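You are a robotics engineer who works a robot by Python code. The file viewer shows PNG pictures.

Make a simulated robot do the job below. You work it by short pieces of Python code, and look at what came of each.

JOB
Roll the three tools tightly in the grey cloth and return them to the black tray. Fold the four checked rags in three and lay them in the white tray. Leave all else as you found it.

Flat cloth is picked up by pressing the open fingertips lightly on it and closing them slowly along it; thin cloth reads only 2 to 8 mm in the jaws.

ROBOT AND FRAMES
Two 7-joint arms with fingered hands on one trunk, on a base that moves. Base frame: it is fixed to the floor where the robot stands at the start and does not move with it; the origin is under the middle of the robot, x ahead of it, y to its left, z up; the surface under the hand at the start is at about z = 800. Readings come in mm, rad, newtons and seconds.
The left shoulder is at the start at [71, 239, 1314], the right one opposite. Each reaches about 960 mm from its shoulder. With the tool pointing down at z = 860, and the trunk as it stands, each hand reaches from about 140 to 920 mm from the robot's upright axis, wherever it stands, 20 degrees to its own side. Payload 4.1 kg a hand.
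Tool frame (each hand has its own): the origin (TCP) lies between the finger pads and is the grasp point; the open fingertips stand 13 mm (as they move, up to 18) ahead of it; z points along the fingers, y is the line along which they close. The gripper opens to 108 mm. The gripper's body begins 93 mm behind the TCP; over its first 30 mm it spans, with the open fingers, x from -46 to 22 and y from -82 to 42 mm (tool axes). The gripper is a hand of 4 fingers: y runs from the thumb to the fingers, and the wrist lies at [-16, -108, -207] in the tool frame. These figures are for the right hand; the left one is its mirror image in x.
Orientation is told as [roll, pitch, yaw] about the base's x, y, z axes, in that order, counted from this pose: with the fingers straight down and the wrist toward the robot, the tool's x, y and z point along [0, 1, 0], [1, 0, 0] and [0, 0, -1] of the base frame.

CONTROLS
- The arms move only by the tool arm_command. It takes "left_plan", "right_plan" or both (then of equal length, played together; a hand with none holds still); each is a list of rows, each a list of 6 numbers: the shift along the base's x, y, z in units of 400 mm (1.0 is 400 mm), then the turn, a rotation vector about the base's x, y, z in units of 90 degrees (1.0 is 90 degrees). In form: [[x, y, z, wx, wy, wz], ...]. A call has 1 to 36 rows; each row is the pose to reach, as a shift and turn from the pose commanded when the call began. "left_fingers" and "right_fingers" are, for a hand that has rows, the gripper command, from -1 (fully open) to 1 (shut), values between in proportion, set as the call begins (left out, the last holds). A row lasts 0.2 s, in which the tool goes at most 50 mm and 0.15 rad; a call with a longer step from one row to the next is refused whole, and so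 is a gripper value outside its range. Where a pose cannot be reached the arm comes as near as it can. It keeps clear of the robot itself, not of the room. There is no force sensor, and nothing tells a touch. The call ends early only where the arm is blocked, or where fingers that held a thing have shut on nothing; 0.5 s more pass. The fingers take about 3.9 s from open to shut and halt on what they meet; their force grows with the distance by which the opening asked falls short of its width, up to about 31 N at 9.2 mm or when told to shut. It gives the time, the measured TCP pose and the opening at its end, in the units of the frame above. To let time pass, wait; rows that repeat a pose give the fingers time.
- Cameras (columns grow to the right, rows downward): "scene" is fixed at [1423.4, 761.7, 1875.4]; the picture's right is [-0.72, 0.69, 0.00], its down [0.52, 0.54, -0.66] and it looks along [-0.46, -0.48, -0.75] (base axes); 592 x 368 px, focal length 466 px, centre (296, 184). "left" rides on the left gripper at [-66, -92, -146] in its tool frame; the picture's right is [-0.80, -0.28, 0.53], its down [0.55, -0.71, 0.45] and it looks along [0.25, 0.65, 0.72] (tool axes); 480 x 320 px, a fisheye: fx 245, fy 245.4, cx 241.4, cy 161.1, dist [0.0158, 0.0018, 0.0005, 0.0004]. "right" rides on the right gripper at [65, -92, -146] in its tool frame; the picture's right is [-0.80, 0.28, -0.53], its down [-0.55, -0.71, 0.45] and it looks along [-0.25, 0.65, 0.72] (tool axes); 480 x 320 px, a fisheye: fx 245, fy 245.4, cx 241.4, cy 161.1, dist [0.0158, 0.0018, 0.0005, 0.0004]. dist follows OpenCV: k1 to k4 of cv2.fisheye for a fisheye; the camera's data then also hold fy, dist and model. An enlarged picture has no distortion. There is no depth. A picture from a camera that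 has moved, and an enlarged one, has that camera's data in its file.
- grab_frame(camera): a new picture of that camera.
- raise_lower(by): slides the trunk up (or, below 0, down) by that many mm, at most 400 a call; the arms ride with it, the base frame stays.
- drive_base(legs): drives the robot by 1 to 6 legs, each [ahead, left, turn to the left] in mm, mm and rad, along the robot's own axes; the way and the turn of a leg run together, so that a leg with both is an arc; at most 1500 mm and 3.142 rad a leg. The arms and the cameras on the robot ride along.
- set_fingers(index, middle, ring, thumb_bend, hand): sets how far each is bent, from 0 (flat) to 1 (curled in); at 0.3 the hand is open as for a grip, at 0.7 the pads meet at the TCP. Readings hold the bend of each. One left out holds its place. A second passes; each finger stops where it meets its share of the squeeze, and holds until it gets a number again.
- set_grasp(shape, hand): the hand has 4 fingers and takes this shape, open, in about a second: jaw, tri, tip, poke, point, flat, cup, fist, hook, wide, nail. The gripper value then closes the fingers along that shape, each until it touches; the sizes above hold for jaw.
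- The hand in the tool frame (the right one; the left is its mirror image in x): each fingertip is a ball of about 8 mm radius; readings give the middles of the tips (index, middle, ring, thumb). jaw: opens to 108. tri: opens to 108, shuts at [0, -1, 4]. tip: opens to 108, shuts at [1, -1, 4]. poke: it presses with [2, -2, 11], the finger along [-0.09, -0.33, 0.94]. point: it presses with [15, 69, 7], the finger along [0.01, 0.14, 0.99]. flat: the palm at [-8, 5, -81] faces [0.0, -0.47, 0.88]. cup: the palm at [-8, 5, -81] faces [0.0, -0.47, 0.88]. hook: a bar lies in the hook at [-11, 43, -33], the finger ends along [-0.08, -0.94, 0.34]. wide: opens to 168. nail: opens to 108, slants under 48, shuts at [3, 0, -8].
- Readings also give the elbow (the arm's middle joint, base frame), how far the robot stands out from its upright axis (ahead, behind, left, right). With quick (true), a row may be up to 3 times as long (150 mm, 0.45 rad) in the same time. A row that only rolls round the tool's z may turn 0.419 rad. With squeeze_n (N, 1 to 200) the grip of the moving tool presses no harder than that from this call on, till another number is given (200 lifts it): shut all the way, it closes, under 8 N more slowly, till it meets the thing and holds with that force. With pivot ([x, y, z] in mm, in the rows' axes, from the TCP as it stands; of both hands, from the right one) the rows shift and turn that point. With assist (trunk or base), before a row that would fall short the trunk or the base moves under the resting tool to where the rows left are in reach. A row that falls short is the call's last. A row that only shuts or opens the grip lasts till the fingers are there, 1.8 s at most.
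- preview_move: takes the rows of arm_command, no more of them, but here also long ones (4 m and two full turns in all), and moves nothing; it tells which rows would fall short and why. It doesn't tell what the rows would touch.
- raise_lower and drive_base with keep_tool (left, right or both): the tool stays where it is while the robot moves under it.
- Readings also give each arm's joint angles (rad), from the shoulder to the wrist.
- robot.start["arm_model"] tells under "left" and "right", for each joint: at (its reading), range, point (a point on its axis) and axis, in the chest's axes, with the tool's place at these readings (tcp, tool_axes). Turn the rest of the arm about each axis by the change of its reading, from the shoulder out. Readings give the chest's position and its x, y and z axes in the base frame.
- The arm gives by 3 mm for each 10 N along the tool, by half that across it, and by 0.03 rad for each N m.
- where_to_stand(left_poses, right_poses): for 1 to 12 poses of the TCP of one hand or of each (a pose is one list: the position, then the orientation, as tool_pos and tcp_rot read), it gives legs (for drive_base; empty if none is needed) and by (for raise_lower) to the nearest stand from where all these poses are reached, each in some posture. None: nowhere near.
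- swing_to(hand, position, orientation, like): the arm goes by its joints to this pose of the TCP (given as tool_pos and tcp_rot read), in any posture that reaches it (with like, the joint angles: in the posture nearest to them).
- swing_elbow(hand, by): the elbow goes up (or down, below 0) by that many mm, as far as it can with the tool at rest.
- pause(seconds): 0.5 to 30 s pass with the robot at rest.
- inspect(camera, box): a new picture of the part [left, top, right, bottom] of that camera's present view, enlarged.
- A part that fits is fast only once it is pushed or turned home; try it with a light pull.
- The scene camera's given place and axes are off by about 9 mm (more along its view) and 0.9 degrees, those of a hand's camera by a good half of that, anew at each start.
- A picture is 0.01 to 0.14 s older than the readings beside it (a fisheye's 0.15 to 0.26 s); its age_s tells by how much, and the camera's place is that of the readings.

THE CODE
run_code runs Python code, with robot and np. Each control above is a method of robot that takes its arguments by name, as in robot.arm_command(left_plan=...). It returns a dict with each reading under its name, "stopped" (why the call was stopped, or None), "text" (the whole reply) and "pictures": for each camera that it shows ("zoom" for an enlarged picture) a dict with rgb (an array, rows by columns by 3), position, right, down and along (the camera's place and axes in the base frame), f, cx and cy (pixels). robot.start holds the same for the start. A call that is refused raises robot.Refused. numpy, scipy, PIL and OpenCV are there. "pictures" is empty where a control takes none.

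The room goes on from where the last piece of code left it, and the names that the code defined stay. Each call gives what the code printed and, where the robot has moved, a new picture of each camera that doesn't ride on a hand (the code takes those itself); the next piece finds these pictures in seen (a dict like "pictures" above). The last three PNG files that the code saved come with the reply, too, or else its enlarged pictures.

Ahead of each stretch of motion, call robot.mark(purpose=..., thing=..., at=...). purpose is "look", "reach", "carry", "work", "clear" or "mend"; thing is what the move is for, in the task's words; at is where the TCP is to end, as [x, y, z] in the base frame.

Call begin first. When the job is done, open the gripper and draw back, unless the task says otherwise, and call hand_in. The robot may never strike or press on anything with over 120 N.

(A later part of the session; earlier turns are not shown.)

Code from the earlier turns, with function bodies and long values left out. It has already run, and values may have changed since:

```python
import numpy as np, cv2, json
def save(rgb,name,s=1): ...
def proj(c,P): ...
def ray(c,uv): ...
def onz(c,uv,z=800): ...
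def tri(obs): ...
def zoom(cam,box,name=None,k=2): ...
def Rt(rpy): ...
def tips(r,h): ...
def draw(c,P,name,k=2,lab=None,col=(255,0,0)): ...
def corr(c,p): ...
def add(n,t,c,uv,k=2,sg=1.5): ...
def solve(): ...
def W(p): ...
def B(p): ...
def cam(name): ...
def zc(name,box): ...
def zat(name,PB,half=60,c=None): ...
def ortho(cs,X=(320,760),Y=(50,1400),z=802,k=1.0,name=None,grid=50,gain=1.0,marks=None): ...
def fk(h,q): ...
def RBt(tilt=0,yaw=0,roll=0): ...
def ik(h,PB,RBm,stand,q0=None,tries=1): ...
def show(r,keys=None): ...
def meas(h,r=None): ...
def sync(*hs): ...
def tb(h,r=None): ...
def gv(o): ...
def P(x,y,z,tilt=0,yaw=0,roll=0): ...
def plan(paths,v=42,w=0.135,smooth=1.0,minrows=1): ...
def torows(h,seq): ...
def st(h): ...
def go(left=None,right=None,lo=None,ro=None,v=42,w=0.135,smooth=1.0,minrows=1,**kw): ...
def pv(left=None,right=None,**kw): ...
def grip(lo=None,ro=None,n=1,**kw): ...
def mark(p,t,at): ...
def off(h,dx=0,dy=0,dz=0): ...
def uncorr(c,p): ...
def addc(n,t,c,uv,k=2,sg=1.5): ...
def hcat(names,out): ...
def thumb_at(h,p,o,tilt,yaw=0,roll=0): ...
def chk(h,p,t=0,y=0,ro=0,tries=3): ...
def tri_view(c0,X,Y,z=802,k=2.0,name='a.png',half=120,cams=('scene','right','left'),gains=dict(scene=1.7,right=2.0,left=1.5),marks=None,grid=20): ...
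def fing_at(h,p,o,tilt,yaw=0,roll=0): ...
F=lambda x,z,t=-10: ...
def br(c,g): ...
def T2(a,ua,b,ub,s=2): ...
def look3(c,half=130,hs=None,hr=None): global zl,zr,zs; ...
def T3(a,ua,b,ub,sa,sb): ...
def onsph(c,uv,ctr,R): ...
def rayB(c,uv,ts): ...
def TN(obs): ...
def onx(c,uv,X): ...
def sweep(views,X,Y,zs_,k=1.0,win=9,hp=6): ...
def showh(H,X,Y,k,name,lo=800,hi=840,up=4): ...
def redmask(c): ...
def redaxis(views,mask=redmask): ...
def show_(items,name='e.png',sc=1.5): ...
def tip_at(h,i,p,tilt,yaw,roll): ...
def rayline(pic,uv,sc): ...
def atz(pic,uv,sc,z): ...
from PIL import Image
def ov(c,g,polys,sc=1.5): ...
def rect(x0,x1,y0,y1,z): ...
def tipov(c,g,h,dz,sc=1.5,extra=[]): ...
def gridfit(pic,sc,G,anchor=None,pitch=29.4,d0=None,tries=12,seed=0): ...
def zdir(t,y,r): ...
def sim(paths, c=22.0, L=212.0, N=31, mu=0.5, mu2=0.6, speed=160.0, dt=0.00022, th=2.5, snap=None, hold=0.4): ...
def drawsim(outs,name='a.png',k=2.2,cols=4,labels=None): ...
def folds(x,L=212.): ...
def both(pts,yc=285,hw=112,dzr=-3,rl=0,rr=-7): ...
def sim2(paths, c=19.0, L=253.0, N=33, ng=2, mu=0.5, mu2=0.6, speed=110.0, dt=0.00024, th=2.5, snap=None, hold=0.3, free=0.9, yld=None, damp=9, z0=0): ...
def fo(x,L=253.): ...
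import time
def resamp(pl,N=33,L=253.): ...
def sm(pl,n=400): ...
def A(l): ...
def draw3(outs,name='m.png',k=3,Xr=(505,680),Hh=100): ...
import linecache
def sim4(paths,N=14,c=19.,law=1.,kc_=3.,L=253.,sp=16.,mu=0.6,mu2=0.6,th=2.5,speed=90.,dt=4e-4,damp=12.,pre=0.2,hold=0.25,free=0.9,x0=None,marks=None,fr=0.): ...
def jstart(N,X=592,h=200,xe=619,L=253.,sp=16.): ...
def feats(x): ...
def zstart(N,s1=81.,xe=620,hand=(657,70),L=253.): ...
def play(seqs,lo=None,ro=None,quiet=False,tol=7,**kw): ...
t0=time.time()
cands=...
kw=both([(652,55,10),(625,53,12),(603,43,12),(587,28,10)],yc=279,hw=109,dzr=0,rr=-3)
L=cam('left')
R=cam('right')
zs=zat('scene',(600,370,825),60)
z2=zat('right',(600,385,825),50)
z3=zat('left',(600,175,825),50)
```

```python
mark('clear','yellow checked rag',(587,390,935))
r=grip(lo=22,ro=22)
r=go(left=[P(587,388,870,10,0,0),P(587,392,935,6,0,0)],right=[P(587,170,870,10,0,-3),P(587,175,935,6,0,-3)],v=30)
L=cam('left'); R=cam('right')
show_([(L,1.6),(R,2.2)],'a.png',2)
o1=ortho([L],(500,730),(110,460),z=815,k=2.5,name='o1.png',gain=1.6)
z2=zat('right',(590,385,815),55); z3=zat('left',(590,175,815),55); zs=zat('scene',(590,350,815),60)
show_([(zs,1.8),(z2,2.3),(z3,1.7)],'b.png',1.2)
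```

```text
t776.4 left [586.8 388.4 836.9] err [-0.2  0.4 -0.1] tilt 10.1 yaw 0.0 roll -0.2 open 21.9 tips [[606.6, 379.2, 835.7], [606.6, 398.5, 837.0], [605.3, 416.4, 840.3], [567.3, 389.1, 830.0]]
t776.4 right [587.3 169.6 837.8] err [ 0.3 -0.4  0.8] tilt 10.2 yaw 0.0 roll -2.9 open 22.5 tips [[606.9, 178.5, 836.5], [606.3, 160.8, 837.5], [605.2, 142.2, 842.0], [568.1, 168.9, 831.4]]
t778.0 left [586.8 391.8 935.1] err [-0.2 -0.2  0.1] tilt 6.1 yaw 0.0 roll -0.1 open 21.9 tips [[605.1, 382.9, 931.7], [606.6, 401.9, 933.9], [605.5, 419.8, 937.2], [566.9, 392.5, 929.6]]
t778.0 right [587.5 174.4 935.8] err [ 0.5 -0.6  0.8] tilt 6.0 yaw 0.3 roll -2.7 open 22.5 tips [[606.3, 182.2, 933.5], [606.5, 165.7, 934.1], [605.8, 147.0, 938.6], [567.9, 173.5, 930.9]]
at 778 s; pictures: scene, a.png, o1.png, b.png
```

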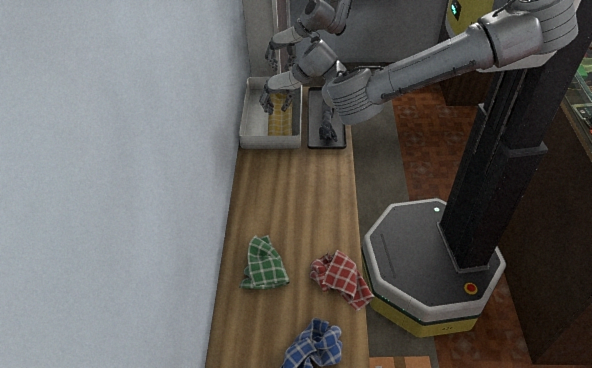

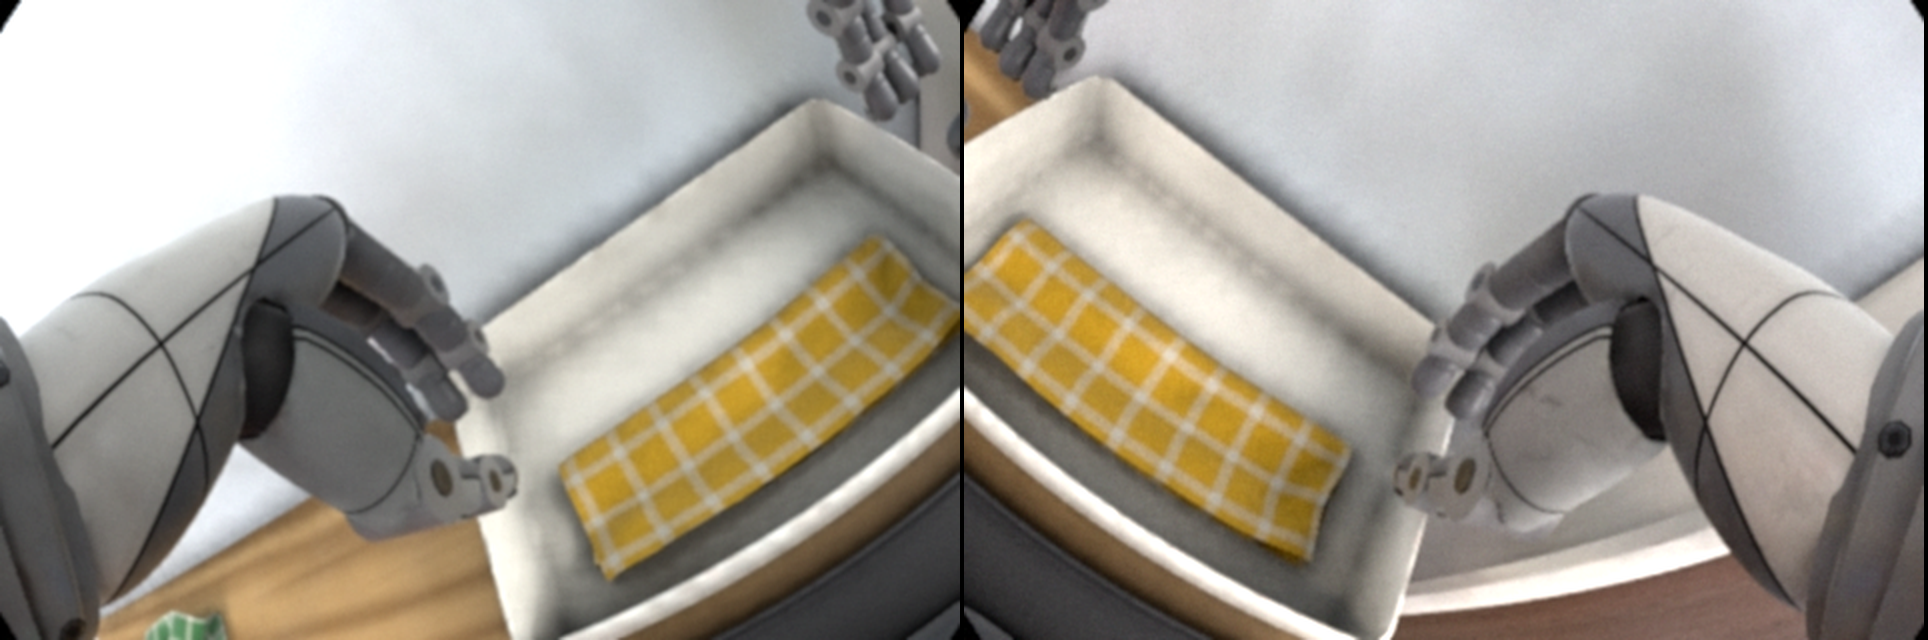

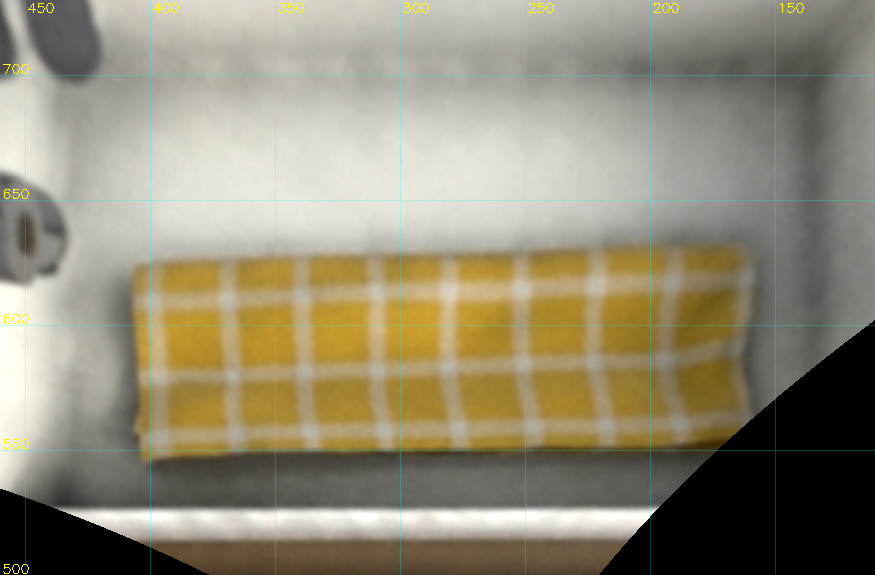

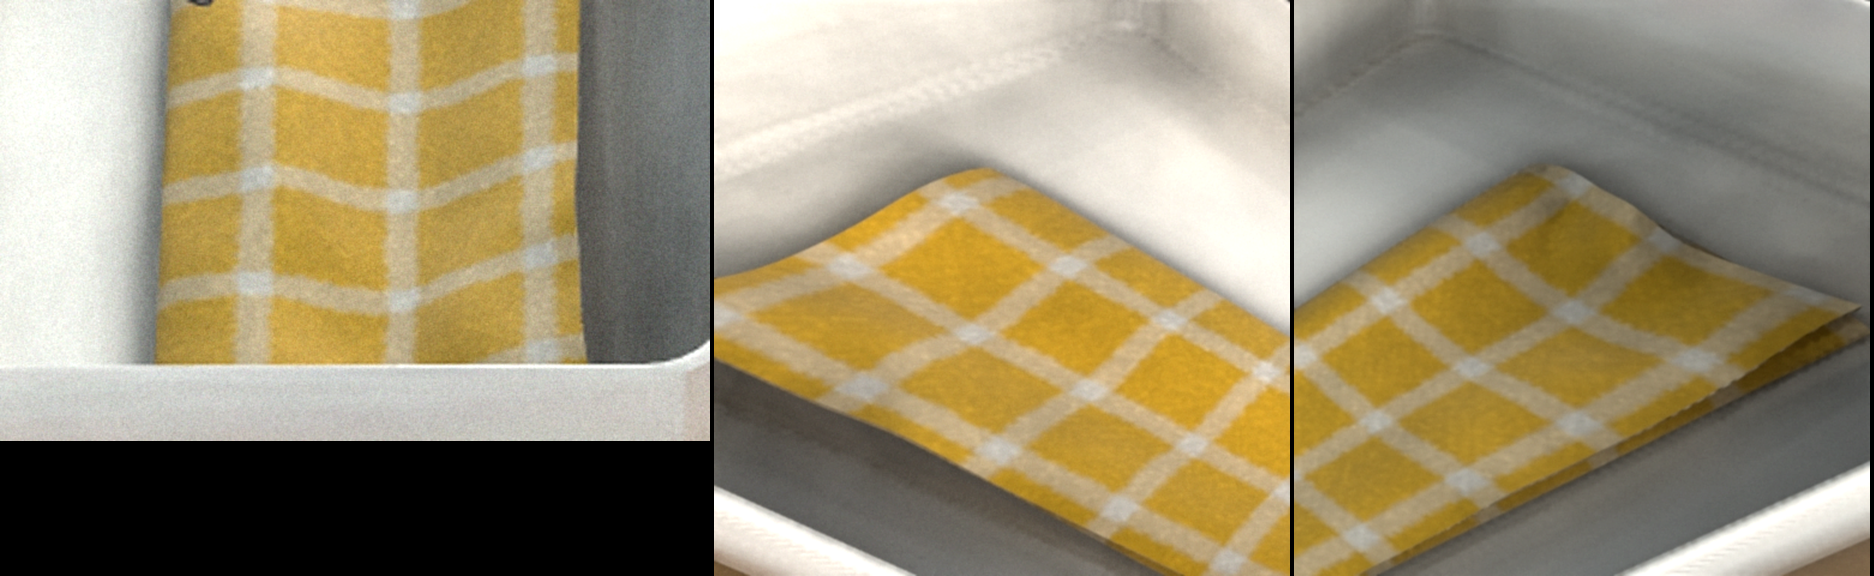

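```python
ks=[k for k in linecache.cache if k[:4]=='code']
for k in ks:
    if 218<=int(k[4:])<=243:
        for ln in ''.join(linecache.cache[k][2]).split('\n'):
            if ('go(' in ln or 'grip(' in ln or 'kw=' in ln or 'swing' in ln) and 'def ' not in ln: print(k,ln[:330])
zg=zat('scene',(595,875,815),95); zr_=zat('scene',(400,920,815),100); zb=zat('scene',(475,1105,815),95)
show_([(zg,1.7),(zr_,1.7)],'a.png',1.6)
show_([(zb,1.7)],'b.png',1.6)
```

```text
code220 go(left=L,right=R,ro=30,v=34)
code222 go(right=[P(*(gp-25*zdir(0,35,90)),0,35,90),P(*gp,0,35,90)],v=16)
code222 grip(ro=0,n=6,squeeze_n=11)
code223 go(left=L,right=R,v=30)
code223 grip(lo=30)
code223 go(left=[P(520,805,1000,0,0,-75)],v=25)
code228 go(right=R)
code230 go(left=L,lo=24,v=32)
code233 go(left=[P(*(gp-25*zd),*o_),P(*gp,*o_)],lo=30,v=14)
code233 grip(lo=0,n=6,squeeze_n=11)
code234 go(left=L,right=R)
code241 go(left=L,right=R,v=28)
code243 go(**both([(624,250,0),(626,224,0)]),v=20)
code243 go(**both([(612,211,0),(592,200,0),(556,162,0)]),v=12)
at 778 s; pictures: a.png, b.png
```

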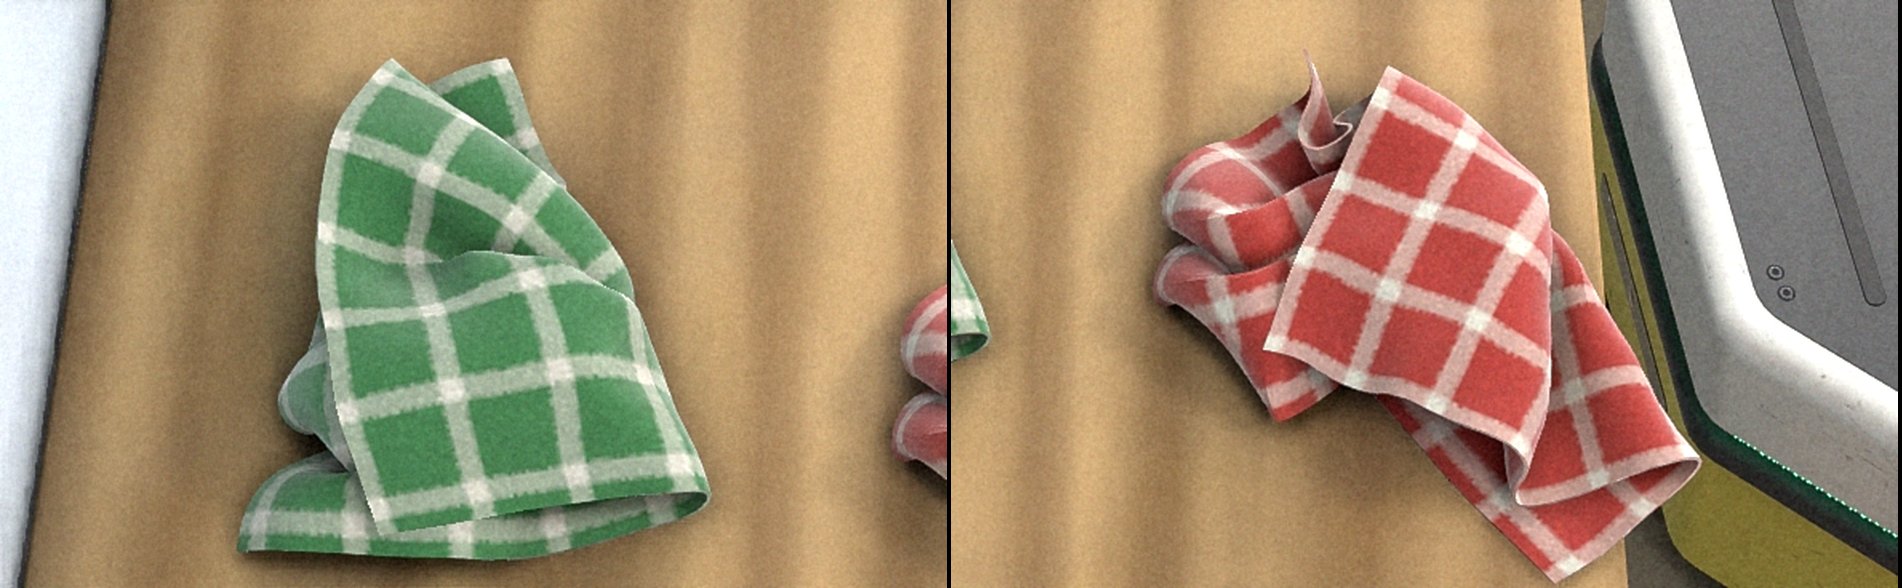

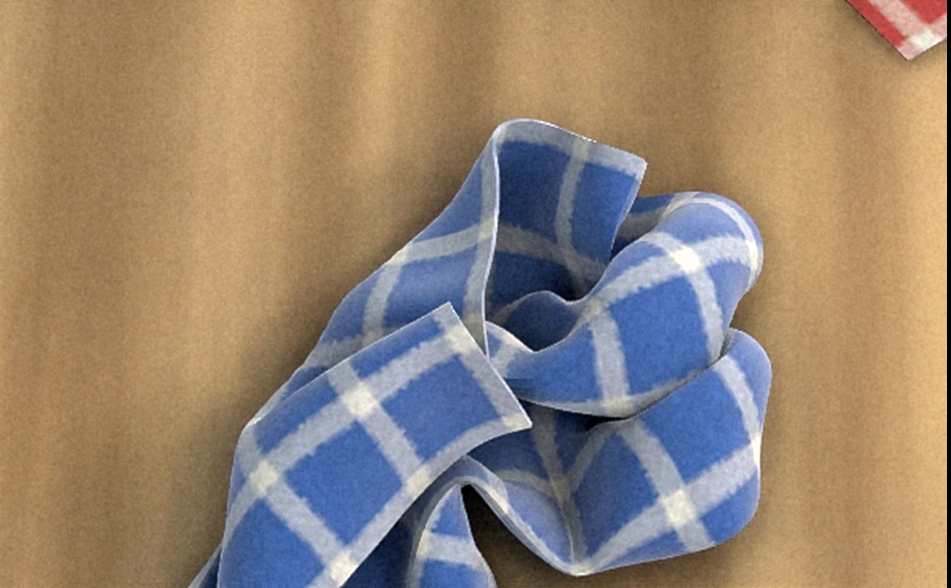

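```python
kw=dict(left=[P(585,520,950,6,5,0),P(590,800,945,6,28,0),P(612,955,895,5,40,0)],right=[P(560,230,960,6,3,3),P(500,390,990,3,10,15),P(470,470,1000,0,15,25)])
pv(**kw)
mark('reach','green checked rag',(612,955,895))
r=go(**kw,lo=42,ro=30,v=44)
L=cam('left'); zl=zat('left',(615,945,820),55); zs=zat('scene',(615,945,820),55); zr=zat('right',(615,945,820),70)
show_([(L,1.6),(zl,1.6)],'a.png',1.8)
show_([(zs,1.7),(zr,2.2)],'b.png',1.6)
```

```text
every row is in reach
left fingertips at the last pose, as now bent (base frame): [[1126.0, 232.0, 892.0], [1128.0, 251.0, 893.0], [1130.0, 269.0, 897.0], [1089.0, 245.0, 890.0]]
right fingertips at the last pose, as now bent (base frame): [[685.0, -1.0, 1001.0], [678.0, -15.0, 993.0], [669.0, -32.0, 989.0], [648.0, 10.0, 998.0]]
t782.2 left [612.1 955.2 894.3] err [ 0.1  0.2 -0.7] tilt 5.0 yaw 39.8 roll -0.2 open 40.2 tips [[639.3, 966.5, 891.9], [627.5, 981.2, 892.0], [615.9, 995.6, 896.4], [589.0, 938.8, 888.9]]
t782.2 right [ 470.6  470.2 1000.6] err [0.6 0.2 0.6] tilt 0.3 yaw 15.0 roll 25.3 open 28.5 tips [[489.7, 483.5, 1000.0], [493.7, 469.8, 994.3], [499.8, 452.0, 989.2], [447.1, 464.1, 997.4]]
at 782 s; pictures: scene, a.png, b.png
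```

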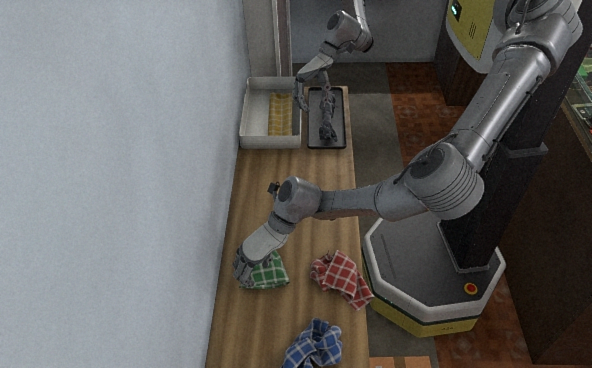

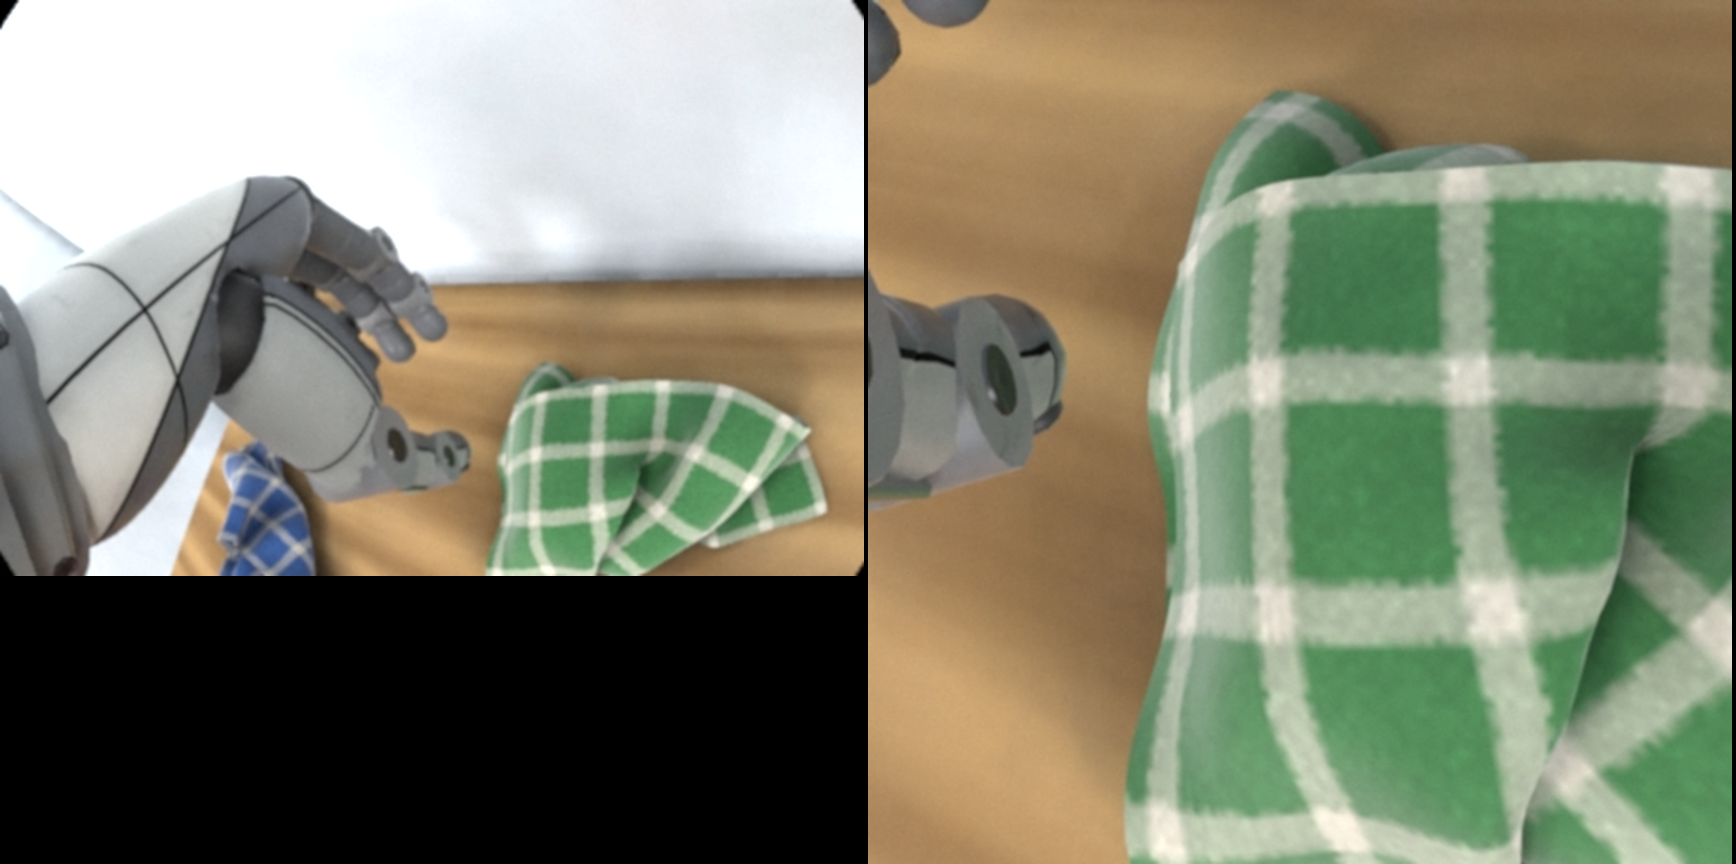

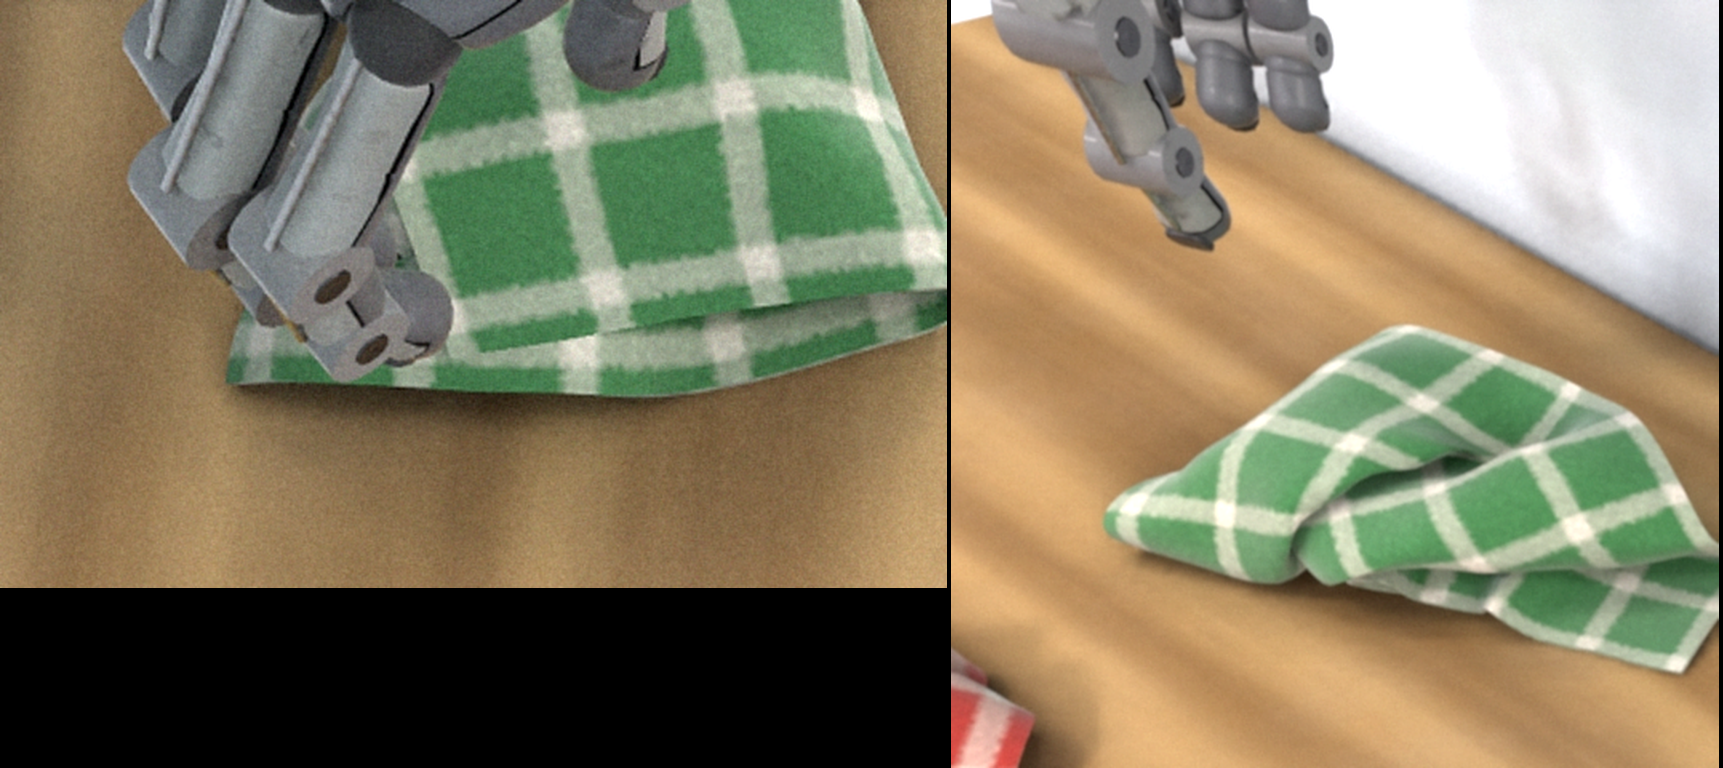

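```python
pairs={'00':((380,515),(1192,252)),'01':((481,494),(1185,425)),'02':((578,475),(1186,615)),'03':((678,464),(1165,830)),'10':((347,411),(1275,195)),'11':((452,390),(1268,382)),'12':((558,370),(1273,612)),'13':((648,372),(1330,835)),'20':((335,320),(1465,185)),'21':((432,312),(1468,380)),'22':((530,277),(1493,612)),'30':((325,232),(1688,185)),'31':((413,256),(1690,388)),'Cx':((262,518),(1292,105))}
for k,(a,b) in pairs.items(): print(k,T3(zg,a,zl,(b[0]-868,b[1]),1.6,1.8))
```

```text
00 (array([621.4, 953.9, 821.4]), 1.4)
01 (array([593.5, 947.1, 821.3]), 0.8)
02 (array([567.1, 940. , 819.7]), 0.5)
03 (array([539.6, 935.8, 819.1]), 0.4)
10 (array([629.9, 932.2, 839.4]), 0.6)
11 (array([601.4, 925.9, 840.4]), 0.5)
12 (array([572.6, 918.5, 839.1]), 0.3)
13 (array([549.2, 910.4, 825. ]), 0.7)
20 (array([636.2, 903.3, 839.2]), 0.7)
21 (array([609.4, 899. , 836.8]), 0.4)
22 (array([582. , 890.1, 841.4]), 0.2)
30 (array([641.5, 874.3, 838.7]), 0.2)
31 (array([617.5, 873.9, 825.9]), 0.1)
Cx (array([655.9, 948.1, 808.7]), 1.4)
at 782 s; pictures: none, as the robot has not moved
```

```python
o_=(-12,14,-28); zd=zdir(*o_); gp=np.array([617.5,942.5,830.])
pv(left=[P(*(gp-30*zd),*o_),P(*gp,*o_)])
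r=go(left=[P(*(gp-26*zd),*o_)],lo=33,v=20)
L=cam('left'); zl=zat('left',(620,942,825),45); zs=zat('scene',(620,942,825),45)
tips=tb('left'); ex=[([p,p+26*zd],(0,255,0)) for p in tips]+[([p+26*zd],(255,0,0)) for p in tips]
a=ov(zl,1.6,ex,1.6); b=ov(zs,1.7,ex,1.6)
H=max(a.shape[0],b.shape[0]); Image.fromarray(np.hstack([np.pad(i,((0,H-i.shape[0]),(0,4),(0,0))) for i in (a,b)])).save('a.png')
print((tips+26*zd).round(1))
```

```text
every row is in reach
left fingertips at the last pose, as now bent (base frame): [[1122.0, 207.0, 824.0], [1129.0, 223.0, 816.0], [1138.0, 238.0, 811.0], [1079.0, 245.0, 832.0]]
t784.8 left [618.9 955.5 851.8] err [-0.2  0.  -0.7] tilt -12.1 yaw 14.0 roll -28.1 open 33.9 tips [[644.3, 952.3, 847.2], [637.8, 967.0, 838.9], [633.9, 984.9, 833.6], [594.4, 950.7, 853.5]]
[[642.6 939.3 824.8]
 [636.1 954.  816.5]
 [632.3 971.9 811.1]
 [592.7 937.7 831.1]]
at 785 s; pictures: scene, a.png
```

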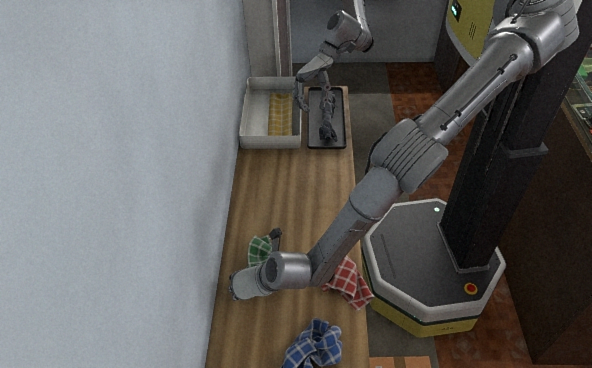

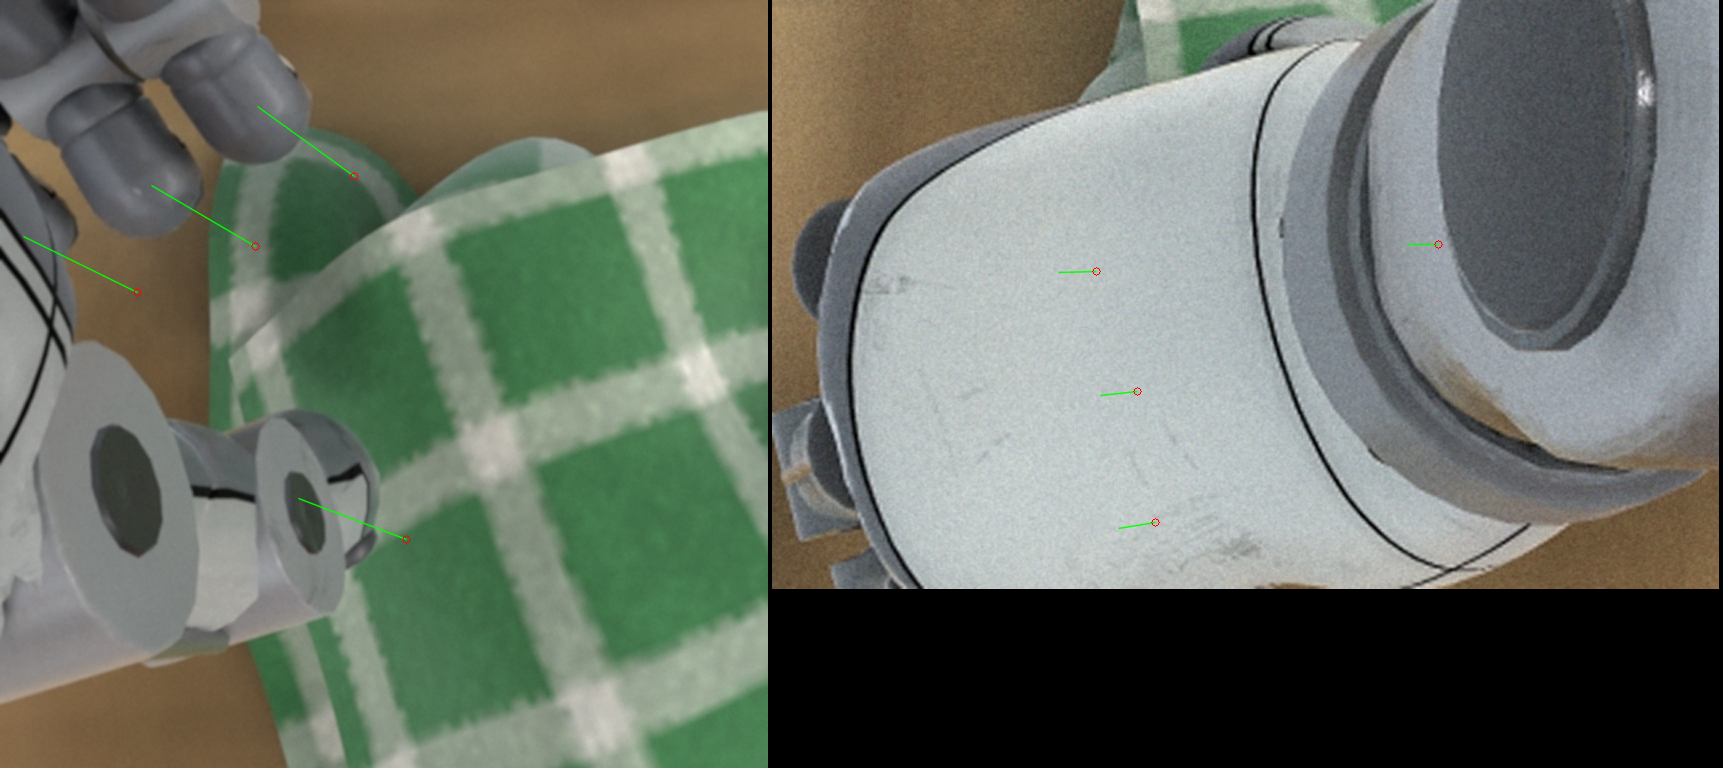

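```python
print('corner',T3(zg,(381,535),zl,(232,358),1.6,1.6))
print('00',T3(zg,(380,515),zl,(262,345),1.6,1.6),'10',T3(zg,(347,411),zl,(418,232),1.6,1.6))
print('lower x',T3(zg,(352,522),zl,(252,305),1.6,1.6),'lowerC',T3(zg,(262,518),zl,(275,150),1.6,1.6))
```

```text
corner (array([619.8, 958.3, 818. ]), 0.1)
00 (array([620.2, 954. , 821.4]), 0.2) 10 (array([629. , 932.6, 839.5]), 0.4)
lower x (array([627.5, 955. , 818.5]), 0.5) lowerC (array([653.7, 950.1, 811. ]), 0.5)
at 785 s; pictures: none, as the robot has not moved
```

```python
gp=np.array([618,938,834.])
r=go(left=[P(*(gp-10*zd),*o_),P(*gp,*o_)],v=14)
r=grip(lo=0,n=3,squeeze_n=11)
z0=zat('left',(620,940,828),45)
mark('carry','green checked rag',(610,935,890))
r=go(left=[P(610,935,890,-5,14,-18)],v=18)
L=cam('left'); zr=zat('right',(610,920,850),80); zs=zat('scene',(600,920,840),80)
show_([(z0,1.6),(L,1.6)],'a.png',1.5)
show_([(zr,2.2),(zs,1.7)],'b.png',1.5)
```

```text
Traceback (most recent call last):
  File "code267", line 3, in play
    r=_play0(seqs,lo,ro,quiet,**kw)
  File "code14", line 47, in play
    for h in seqs: st(h)
                   ~~^^^
  File "code14", line 51, in st
    print('t%.1f'%LAST['t'],h,p.round(1),'err',(p-CMD[h][0]).round(1),'tilt %.1f yaw %.1f roll %.1f'%(-e[1],e[2],e[0]),'open',LAST[h+'_opening'],'tips',tb(h).round(1).tolist())
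                                                                                                                                                        ~~^^^
  File "code14", line 10, in tb
    def tb(h,r=None): return B(tips(r or LAST,h))
                               ~~~~^^^^^^^^^^^^^
TypeError: 'numpy.ndarray' object is not callable
at 786 s; pictures: scene
```

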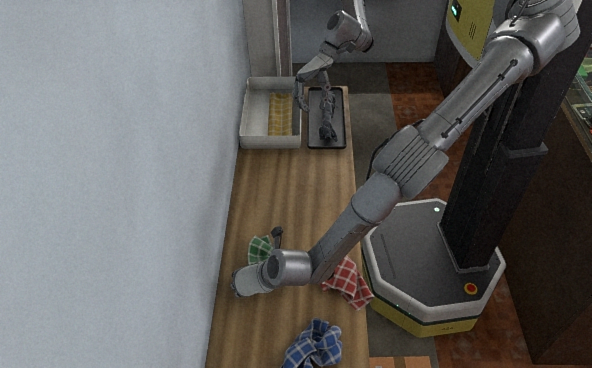

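```python
import ast
ks=[k for k in linecache.cache if k[:4]=='code']
defs={}
for k in ks:
    t=''.join(linecache.cache[k][2])
    try: tr=ast.parse(t)
    except Exception: continue
    for nd in tr.body:
        if isinstance(nd,ast.FunctionDef): defs[nd.name]=(k,ast.get_source_segment(t,nd))
badn=[n for n in defs if not callable(globals().get(n))]
print(badn)
exec(defs['tips'][1]); st('left')
r=grip(lo=0,n=3,squeeze_n=11)
z0=zat('left',(620,940,828),45)
mark('carry','green checked rag',(610,935,890))
r=go(left=[P(610,935,890,-5,14,-18)],v=18)
L=cam('left'); zr=zat('right',(610,920,850),80); zs=zat('scene',(600,920,840),80)
show_([(z0,1.6),(L,1.6)],'a.png',1.5)
show_([(zr,2.2),(zs,1.7)],'b.png',1.5)
```

```text
['s', 'tips']
t786.0 left [618.  937.9 833.2] err [ 0.  -0.1 -0.8] tilt -12.1 yaw 14.0 roll -28.1 open 33.9 tips [[643.4, 934.7, 828.6], [636.9, 949.4, 820.3], [633.0, 967.3, 815.0], [593.5, 933.1, 834.9]]
t788.7 left [618.2 937.9 833.4] err [ 0.2 -0.1 -0.6] tilt -12.1 yaw 14.0 roll -28.1 open 0.0 tips [[623.7, 930.5, 833.4], [616.3, 944.3, 823.6], [609.9, 961.1, 820.9], [609.2, 932.0, 830.9]]
t790.2 left [610.2 934.7 890.4] err [ 0.2 -0.3  0.4] tilt -4.9 yaw 14.0 roll -18.2 open 0.0 tips [[614.5, 927.3, 888.5], [609.2, 942.9, 881.9], [603.4, 960.2, 882.1], [601.3, 929.7, 886.1]]
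at 791 s; pictures: scene, a.png, b.png
```

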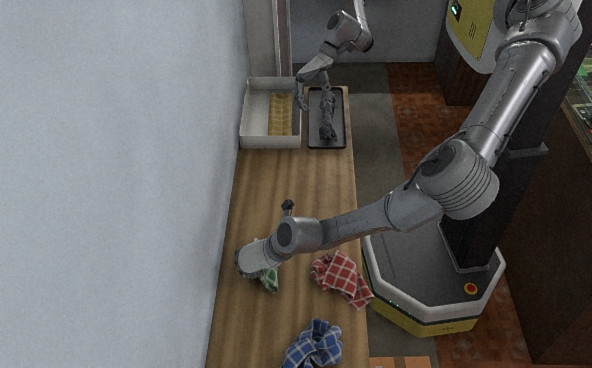

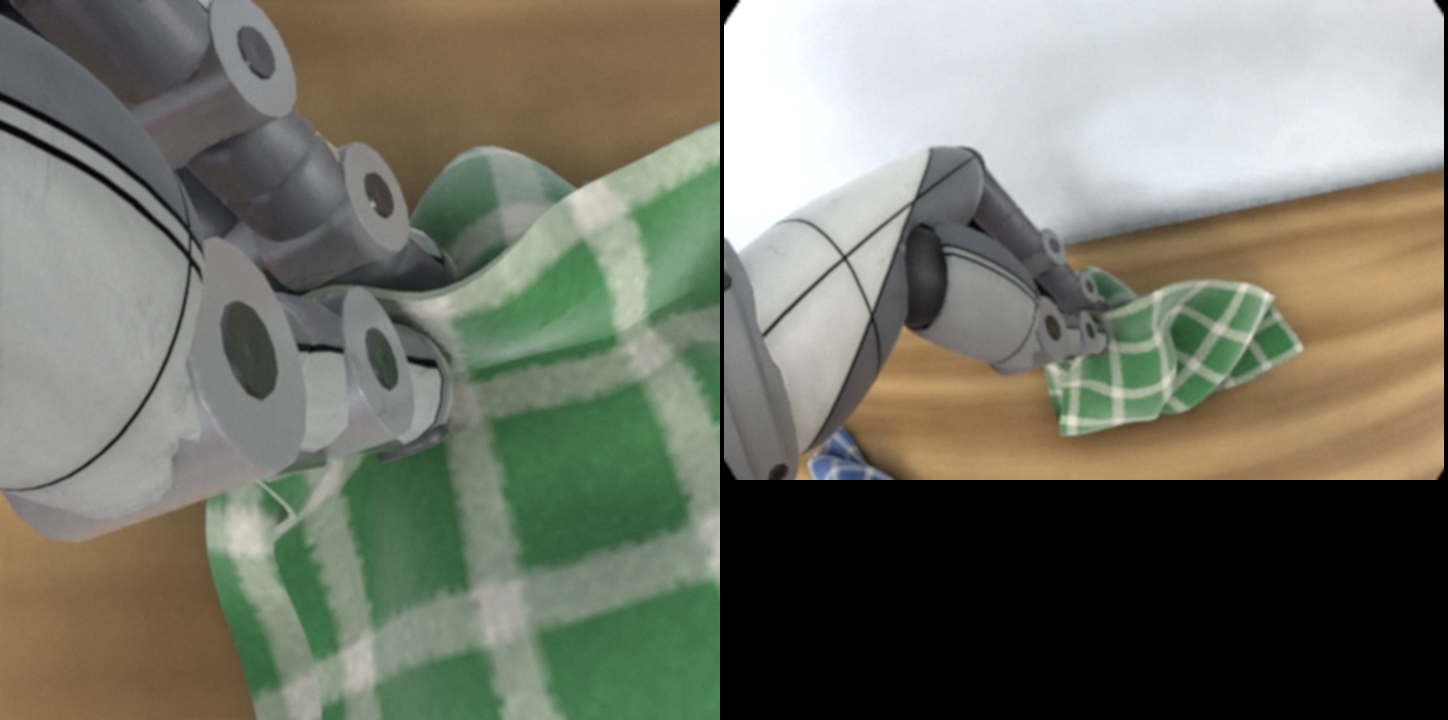

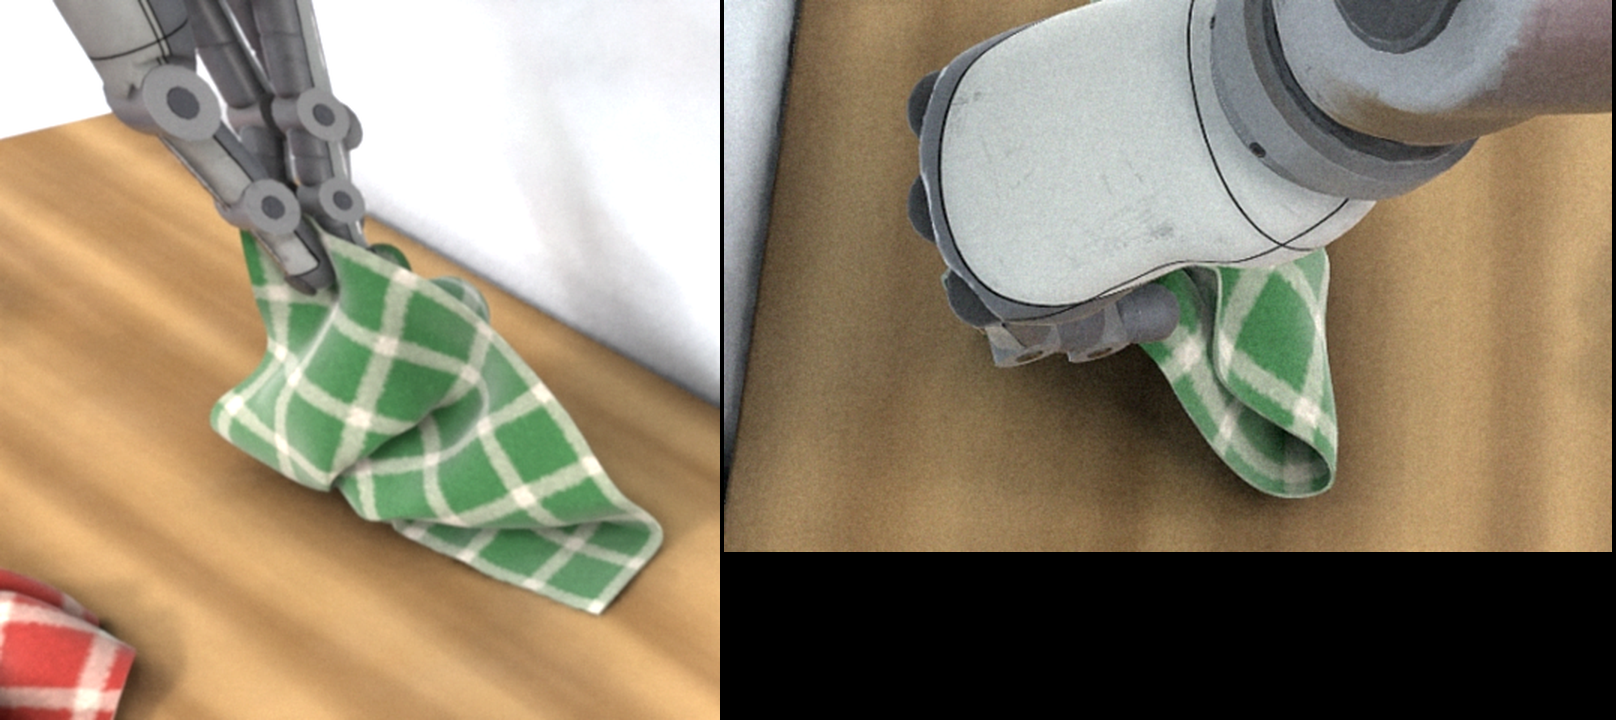

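```python
kw=dict(left=[P(600,925,1030,0,10,-8),P(580,895,1150,5,0,0),P(540,800,1190,8,-20,3),P(520,730,1190,8,-35,5)],right=[P(472,478,998,0,17,32),P(475,490,995,0,20,42),P(478,500,992,0,23,50),P(480,510,990,0,25,58)])
pv(**kw,v=36)
mark('carry','green checked rag',(520,730,1190))
r=go(**kw,v=36)
time.sleep(1.0)
L=cam('left'); R=cam('right'); zs=zat('scene',(520,730,1020),150)
show_([(L,1.6),(R,2.2)],'a.png',2)
show_([(zs,1.7)],'b.png',2)
```

```text
every row is in reach
left fingertips at the last pose, as now bent (base frame): [[877.0, 145.0, 1186.0], [895.0, 148.0, 1186.0], [912.0, 154.0, 1192.0], [882.0, 158.0, 1184.0]]
right fingertips at the last pose, as now bent (base frame): [[724.0, 21.0, 996.0], [721.0, 12.0, 981.0], [717.0, -1.0, 967.0], [679.0, 31.0, 988.0]]
t794.9 left [ 520.2  729.9 1189.9] err [ 0.2 -0.1 -0.1] tilt 8.2 yaw -34.9 roll 5.1 open 0.0 tips [[519.2, 722.2, 1185.2], [528.4, 737.4, 1185.7], [535.9, 752.5, 1192.7], [513.3, 733.2, 1183.3]]
t794.9 right [481.  510.2 991.1] err [1.  0.2 1.1] tilt 0.2 yaw 24.8 roll 58.3 open 28.5 tips [[497.9, 525.8, 994.9], [501.9, 517.9, 982.3], [508.6, 506.8, 967.8], [458.1, 501.8, 988.6]]
at 796 s; pictures: scene, a.png, b.png
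```

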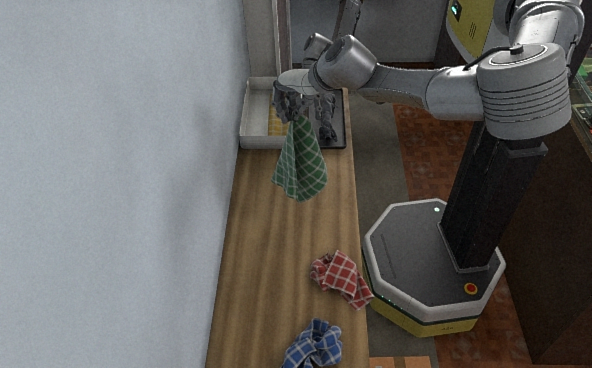

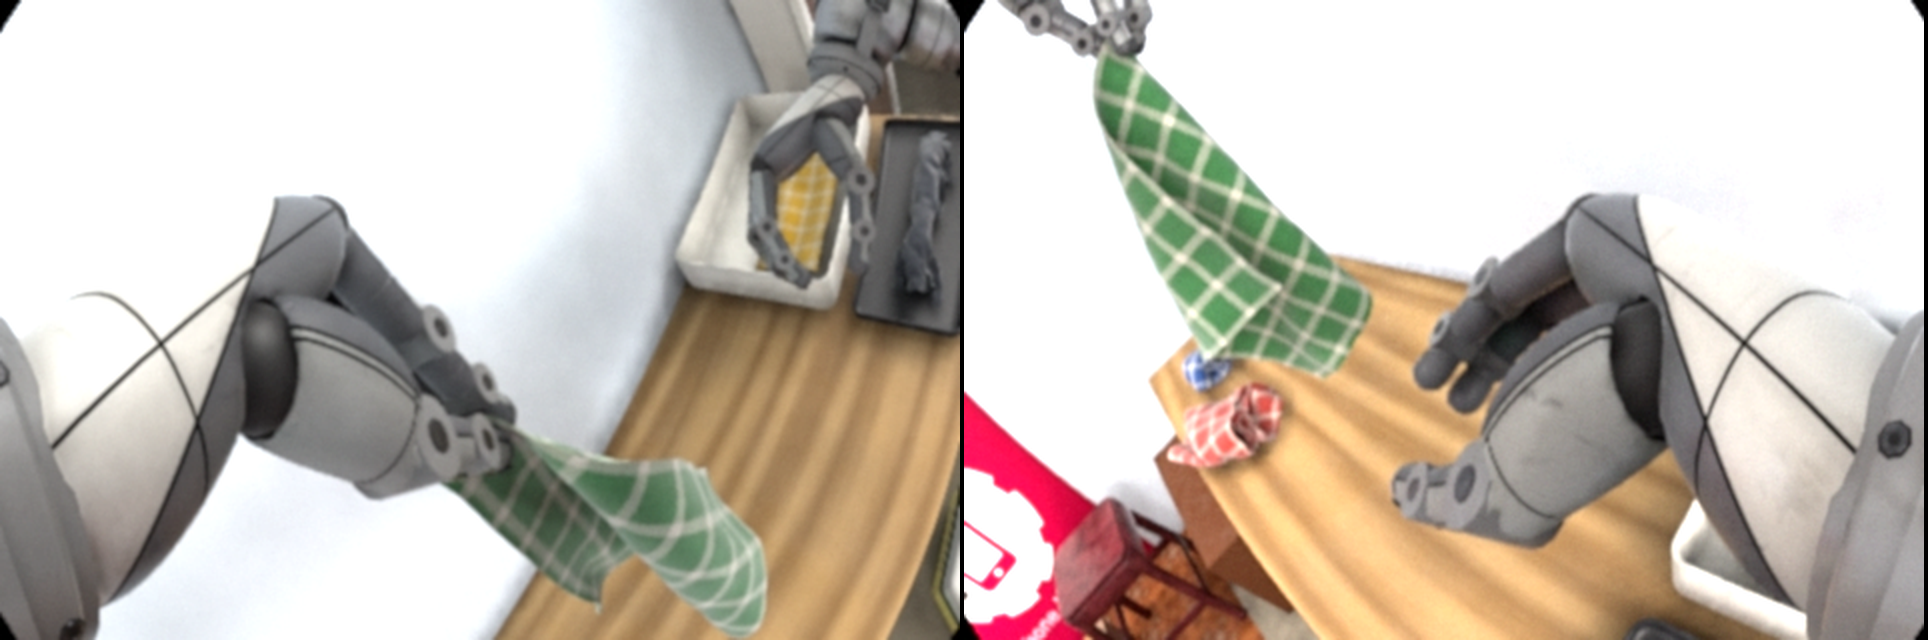

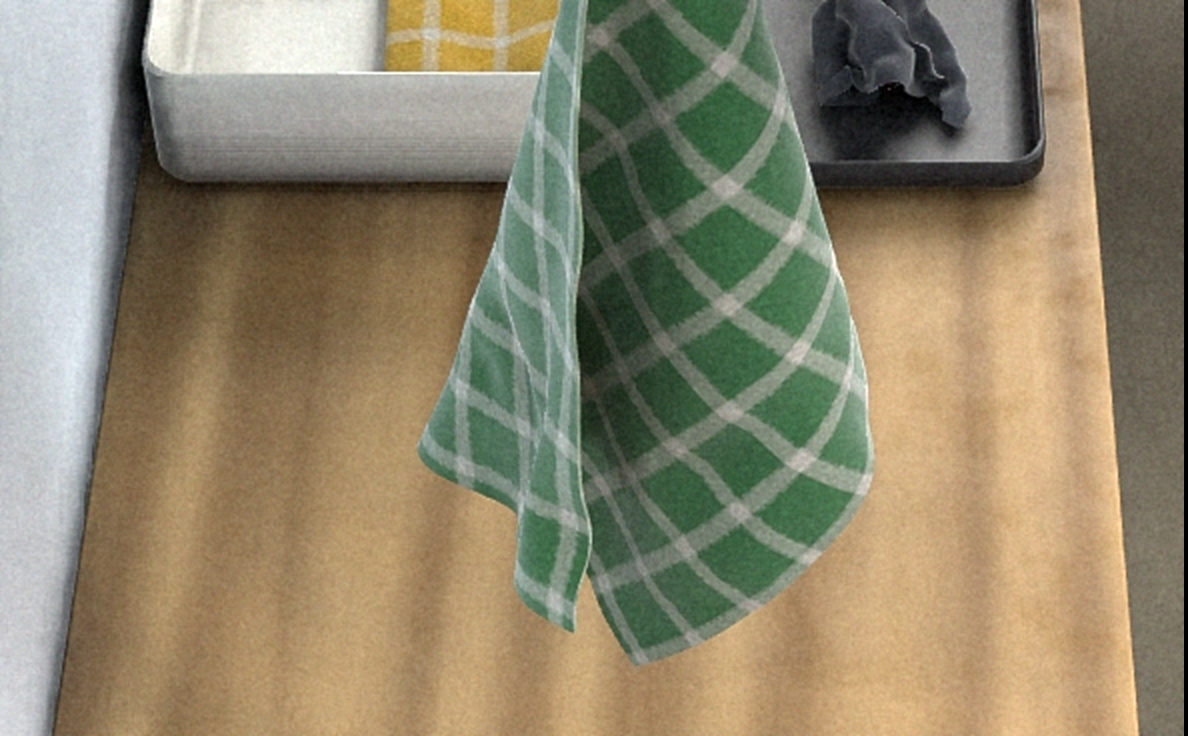

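```python
print(T3(L,(705,468),R,(1281-964,287),2,2), T3(L,(742,636),R,(1207-964,360),2,2))
c0=T3(L,(705,468),R,(1281-964,287),2,2)[0]
def zat3(name,PB,half=60):
    c=cam(name); PB=np.asarray(PB,float)
    cs=np.array([PB+[a*half,b*half,d*half] for a in(-1,1) for b in(-1,1) for d in (-1,1)])*0.8+0.2*PB
    uv=proj(c,W(cs)); h,w=c['rgb'].shape[:2]
    return zc(name,[max(0,uv[:,0].min()),max(0,uv[:,1].min()),min(w,uv[:,0].max()+1),min(h,uv[:,1].max()+1)])
zl=zat3('left',c0+[-10,10,20],65); zr=zat3('right',c0+[-10,10,20],65)
show_([(zl,1.6),(zr,2.0)],'a.png',1.8)
```

```text
(array([ 509.2,  684.2, 1000.3]), 2.2) (array([441.6, 772.4, 960.5]), 1.1)
at 800 s; pictures: a.png
```

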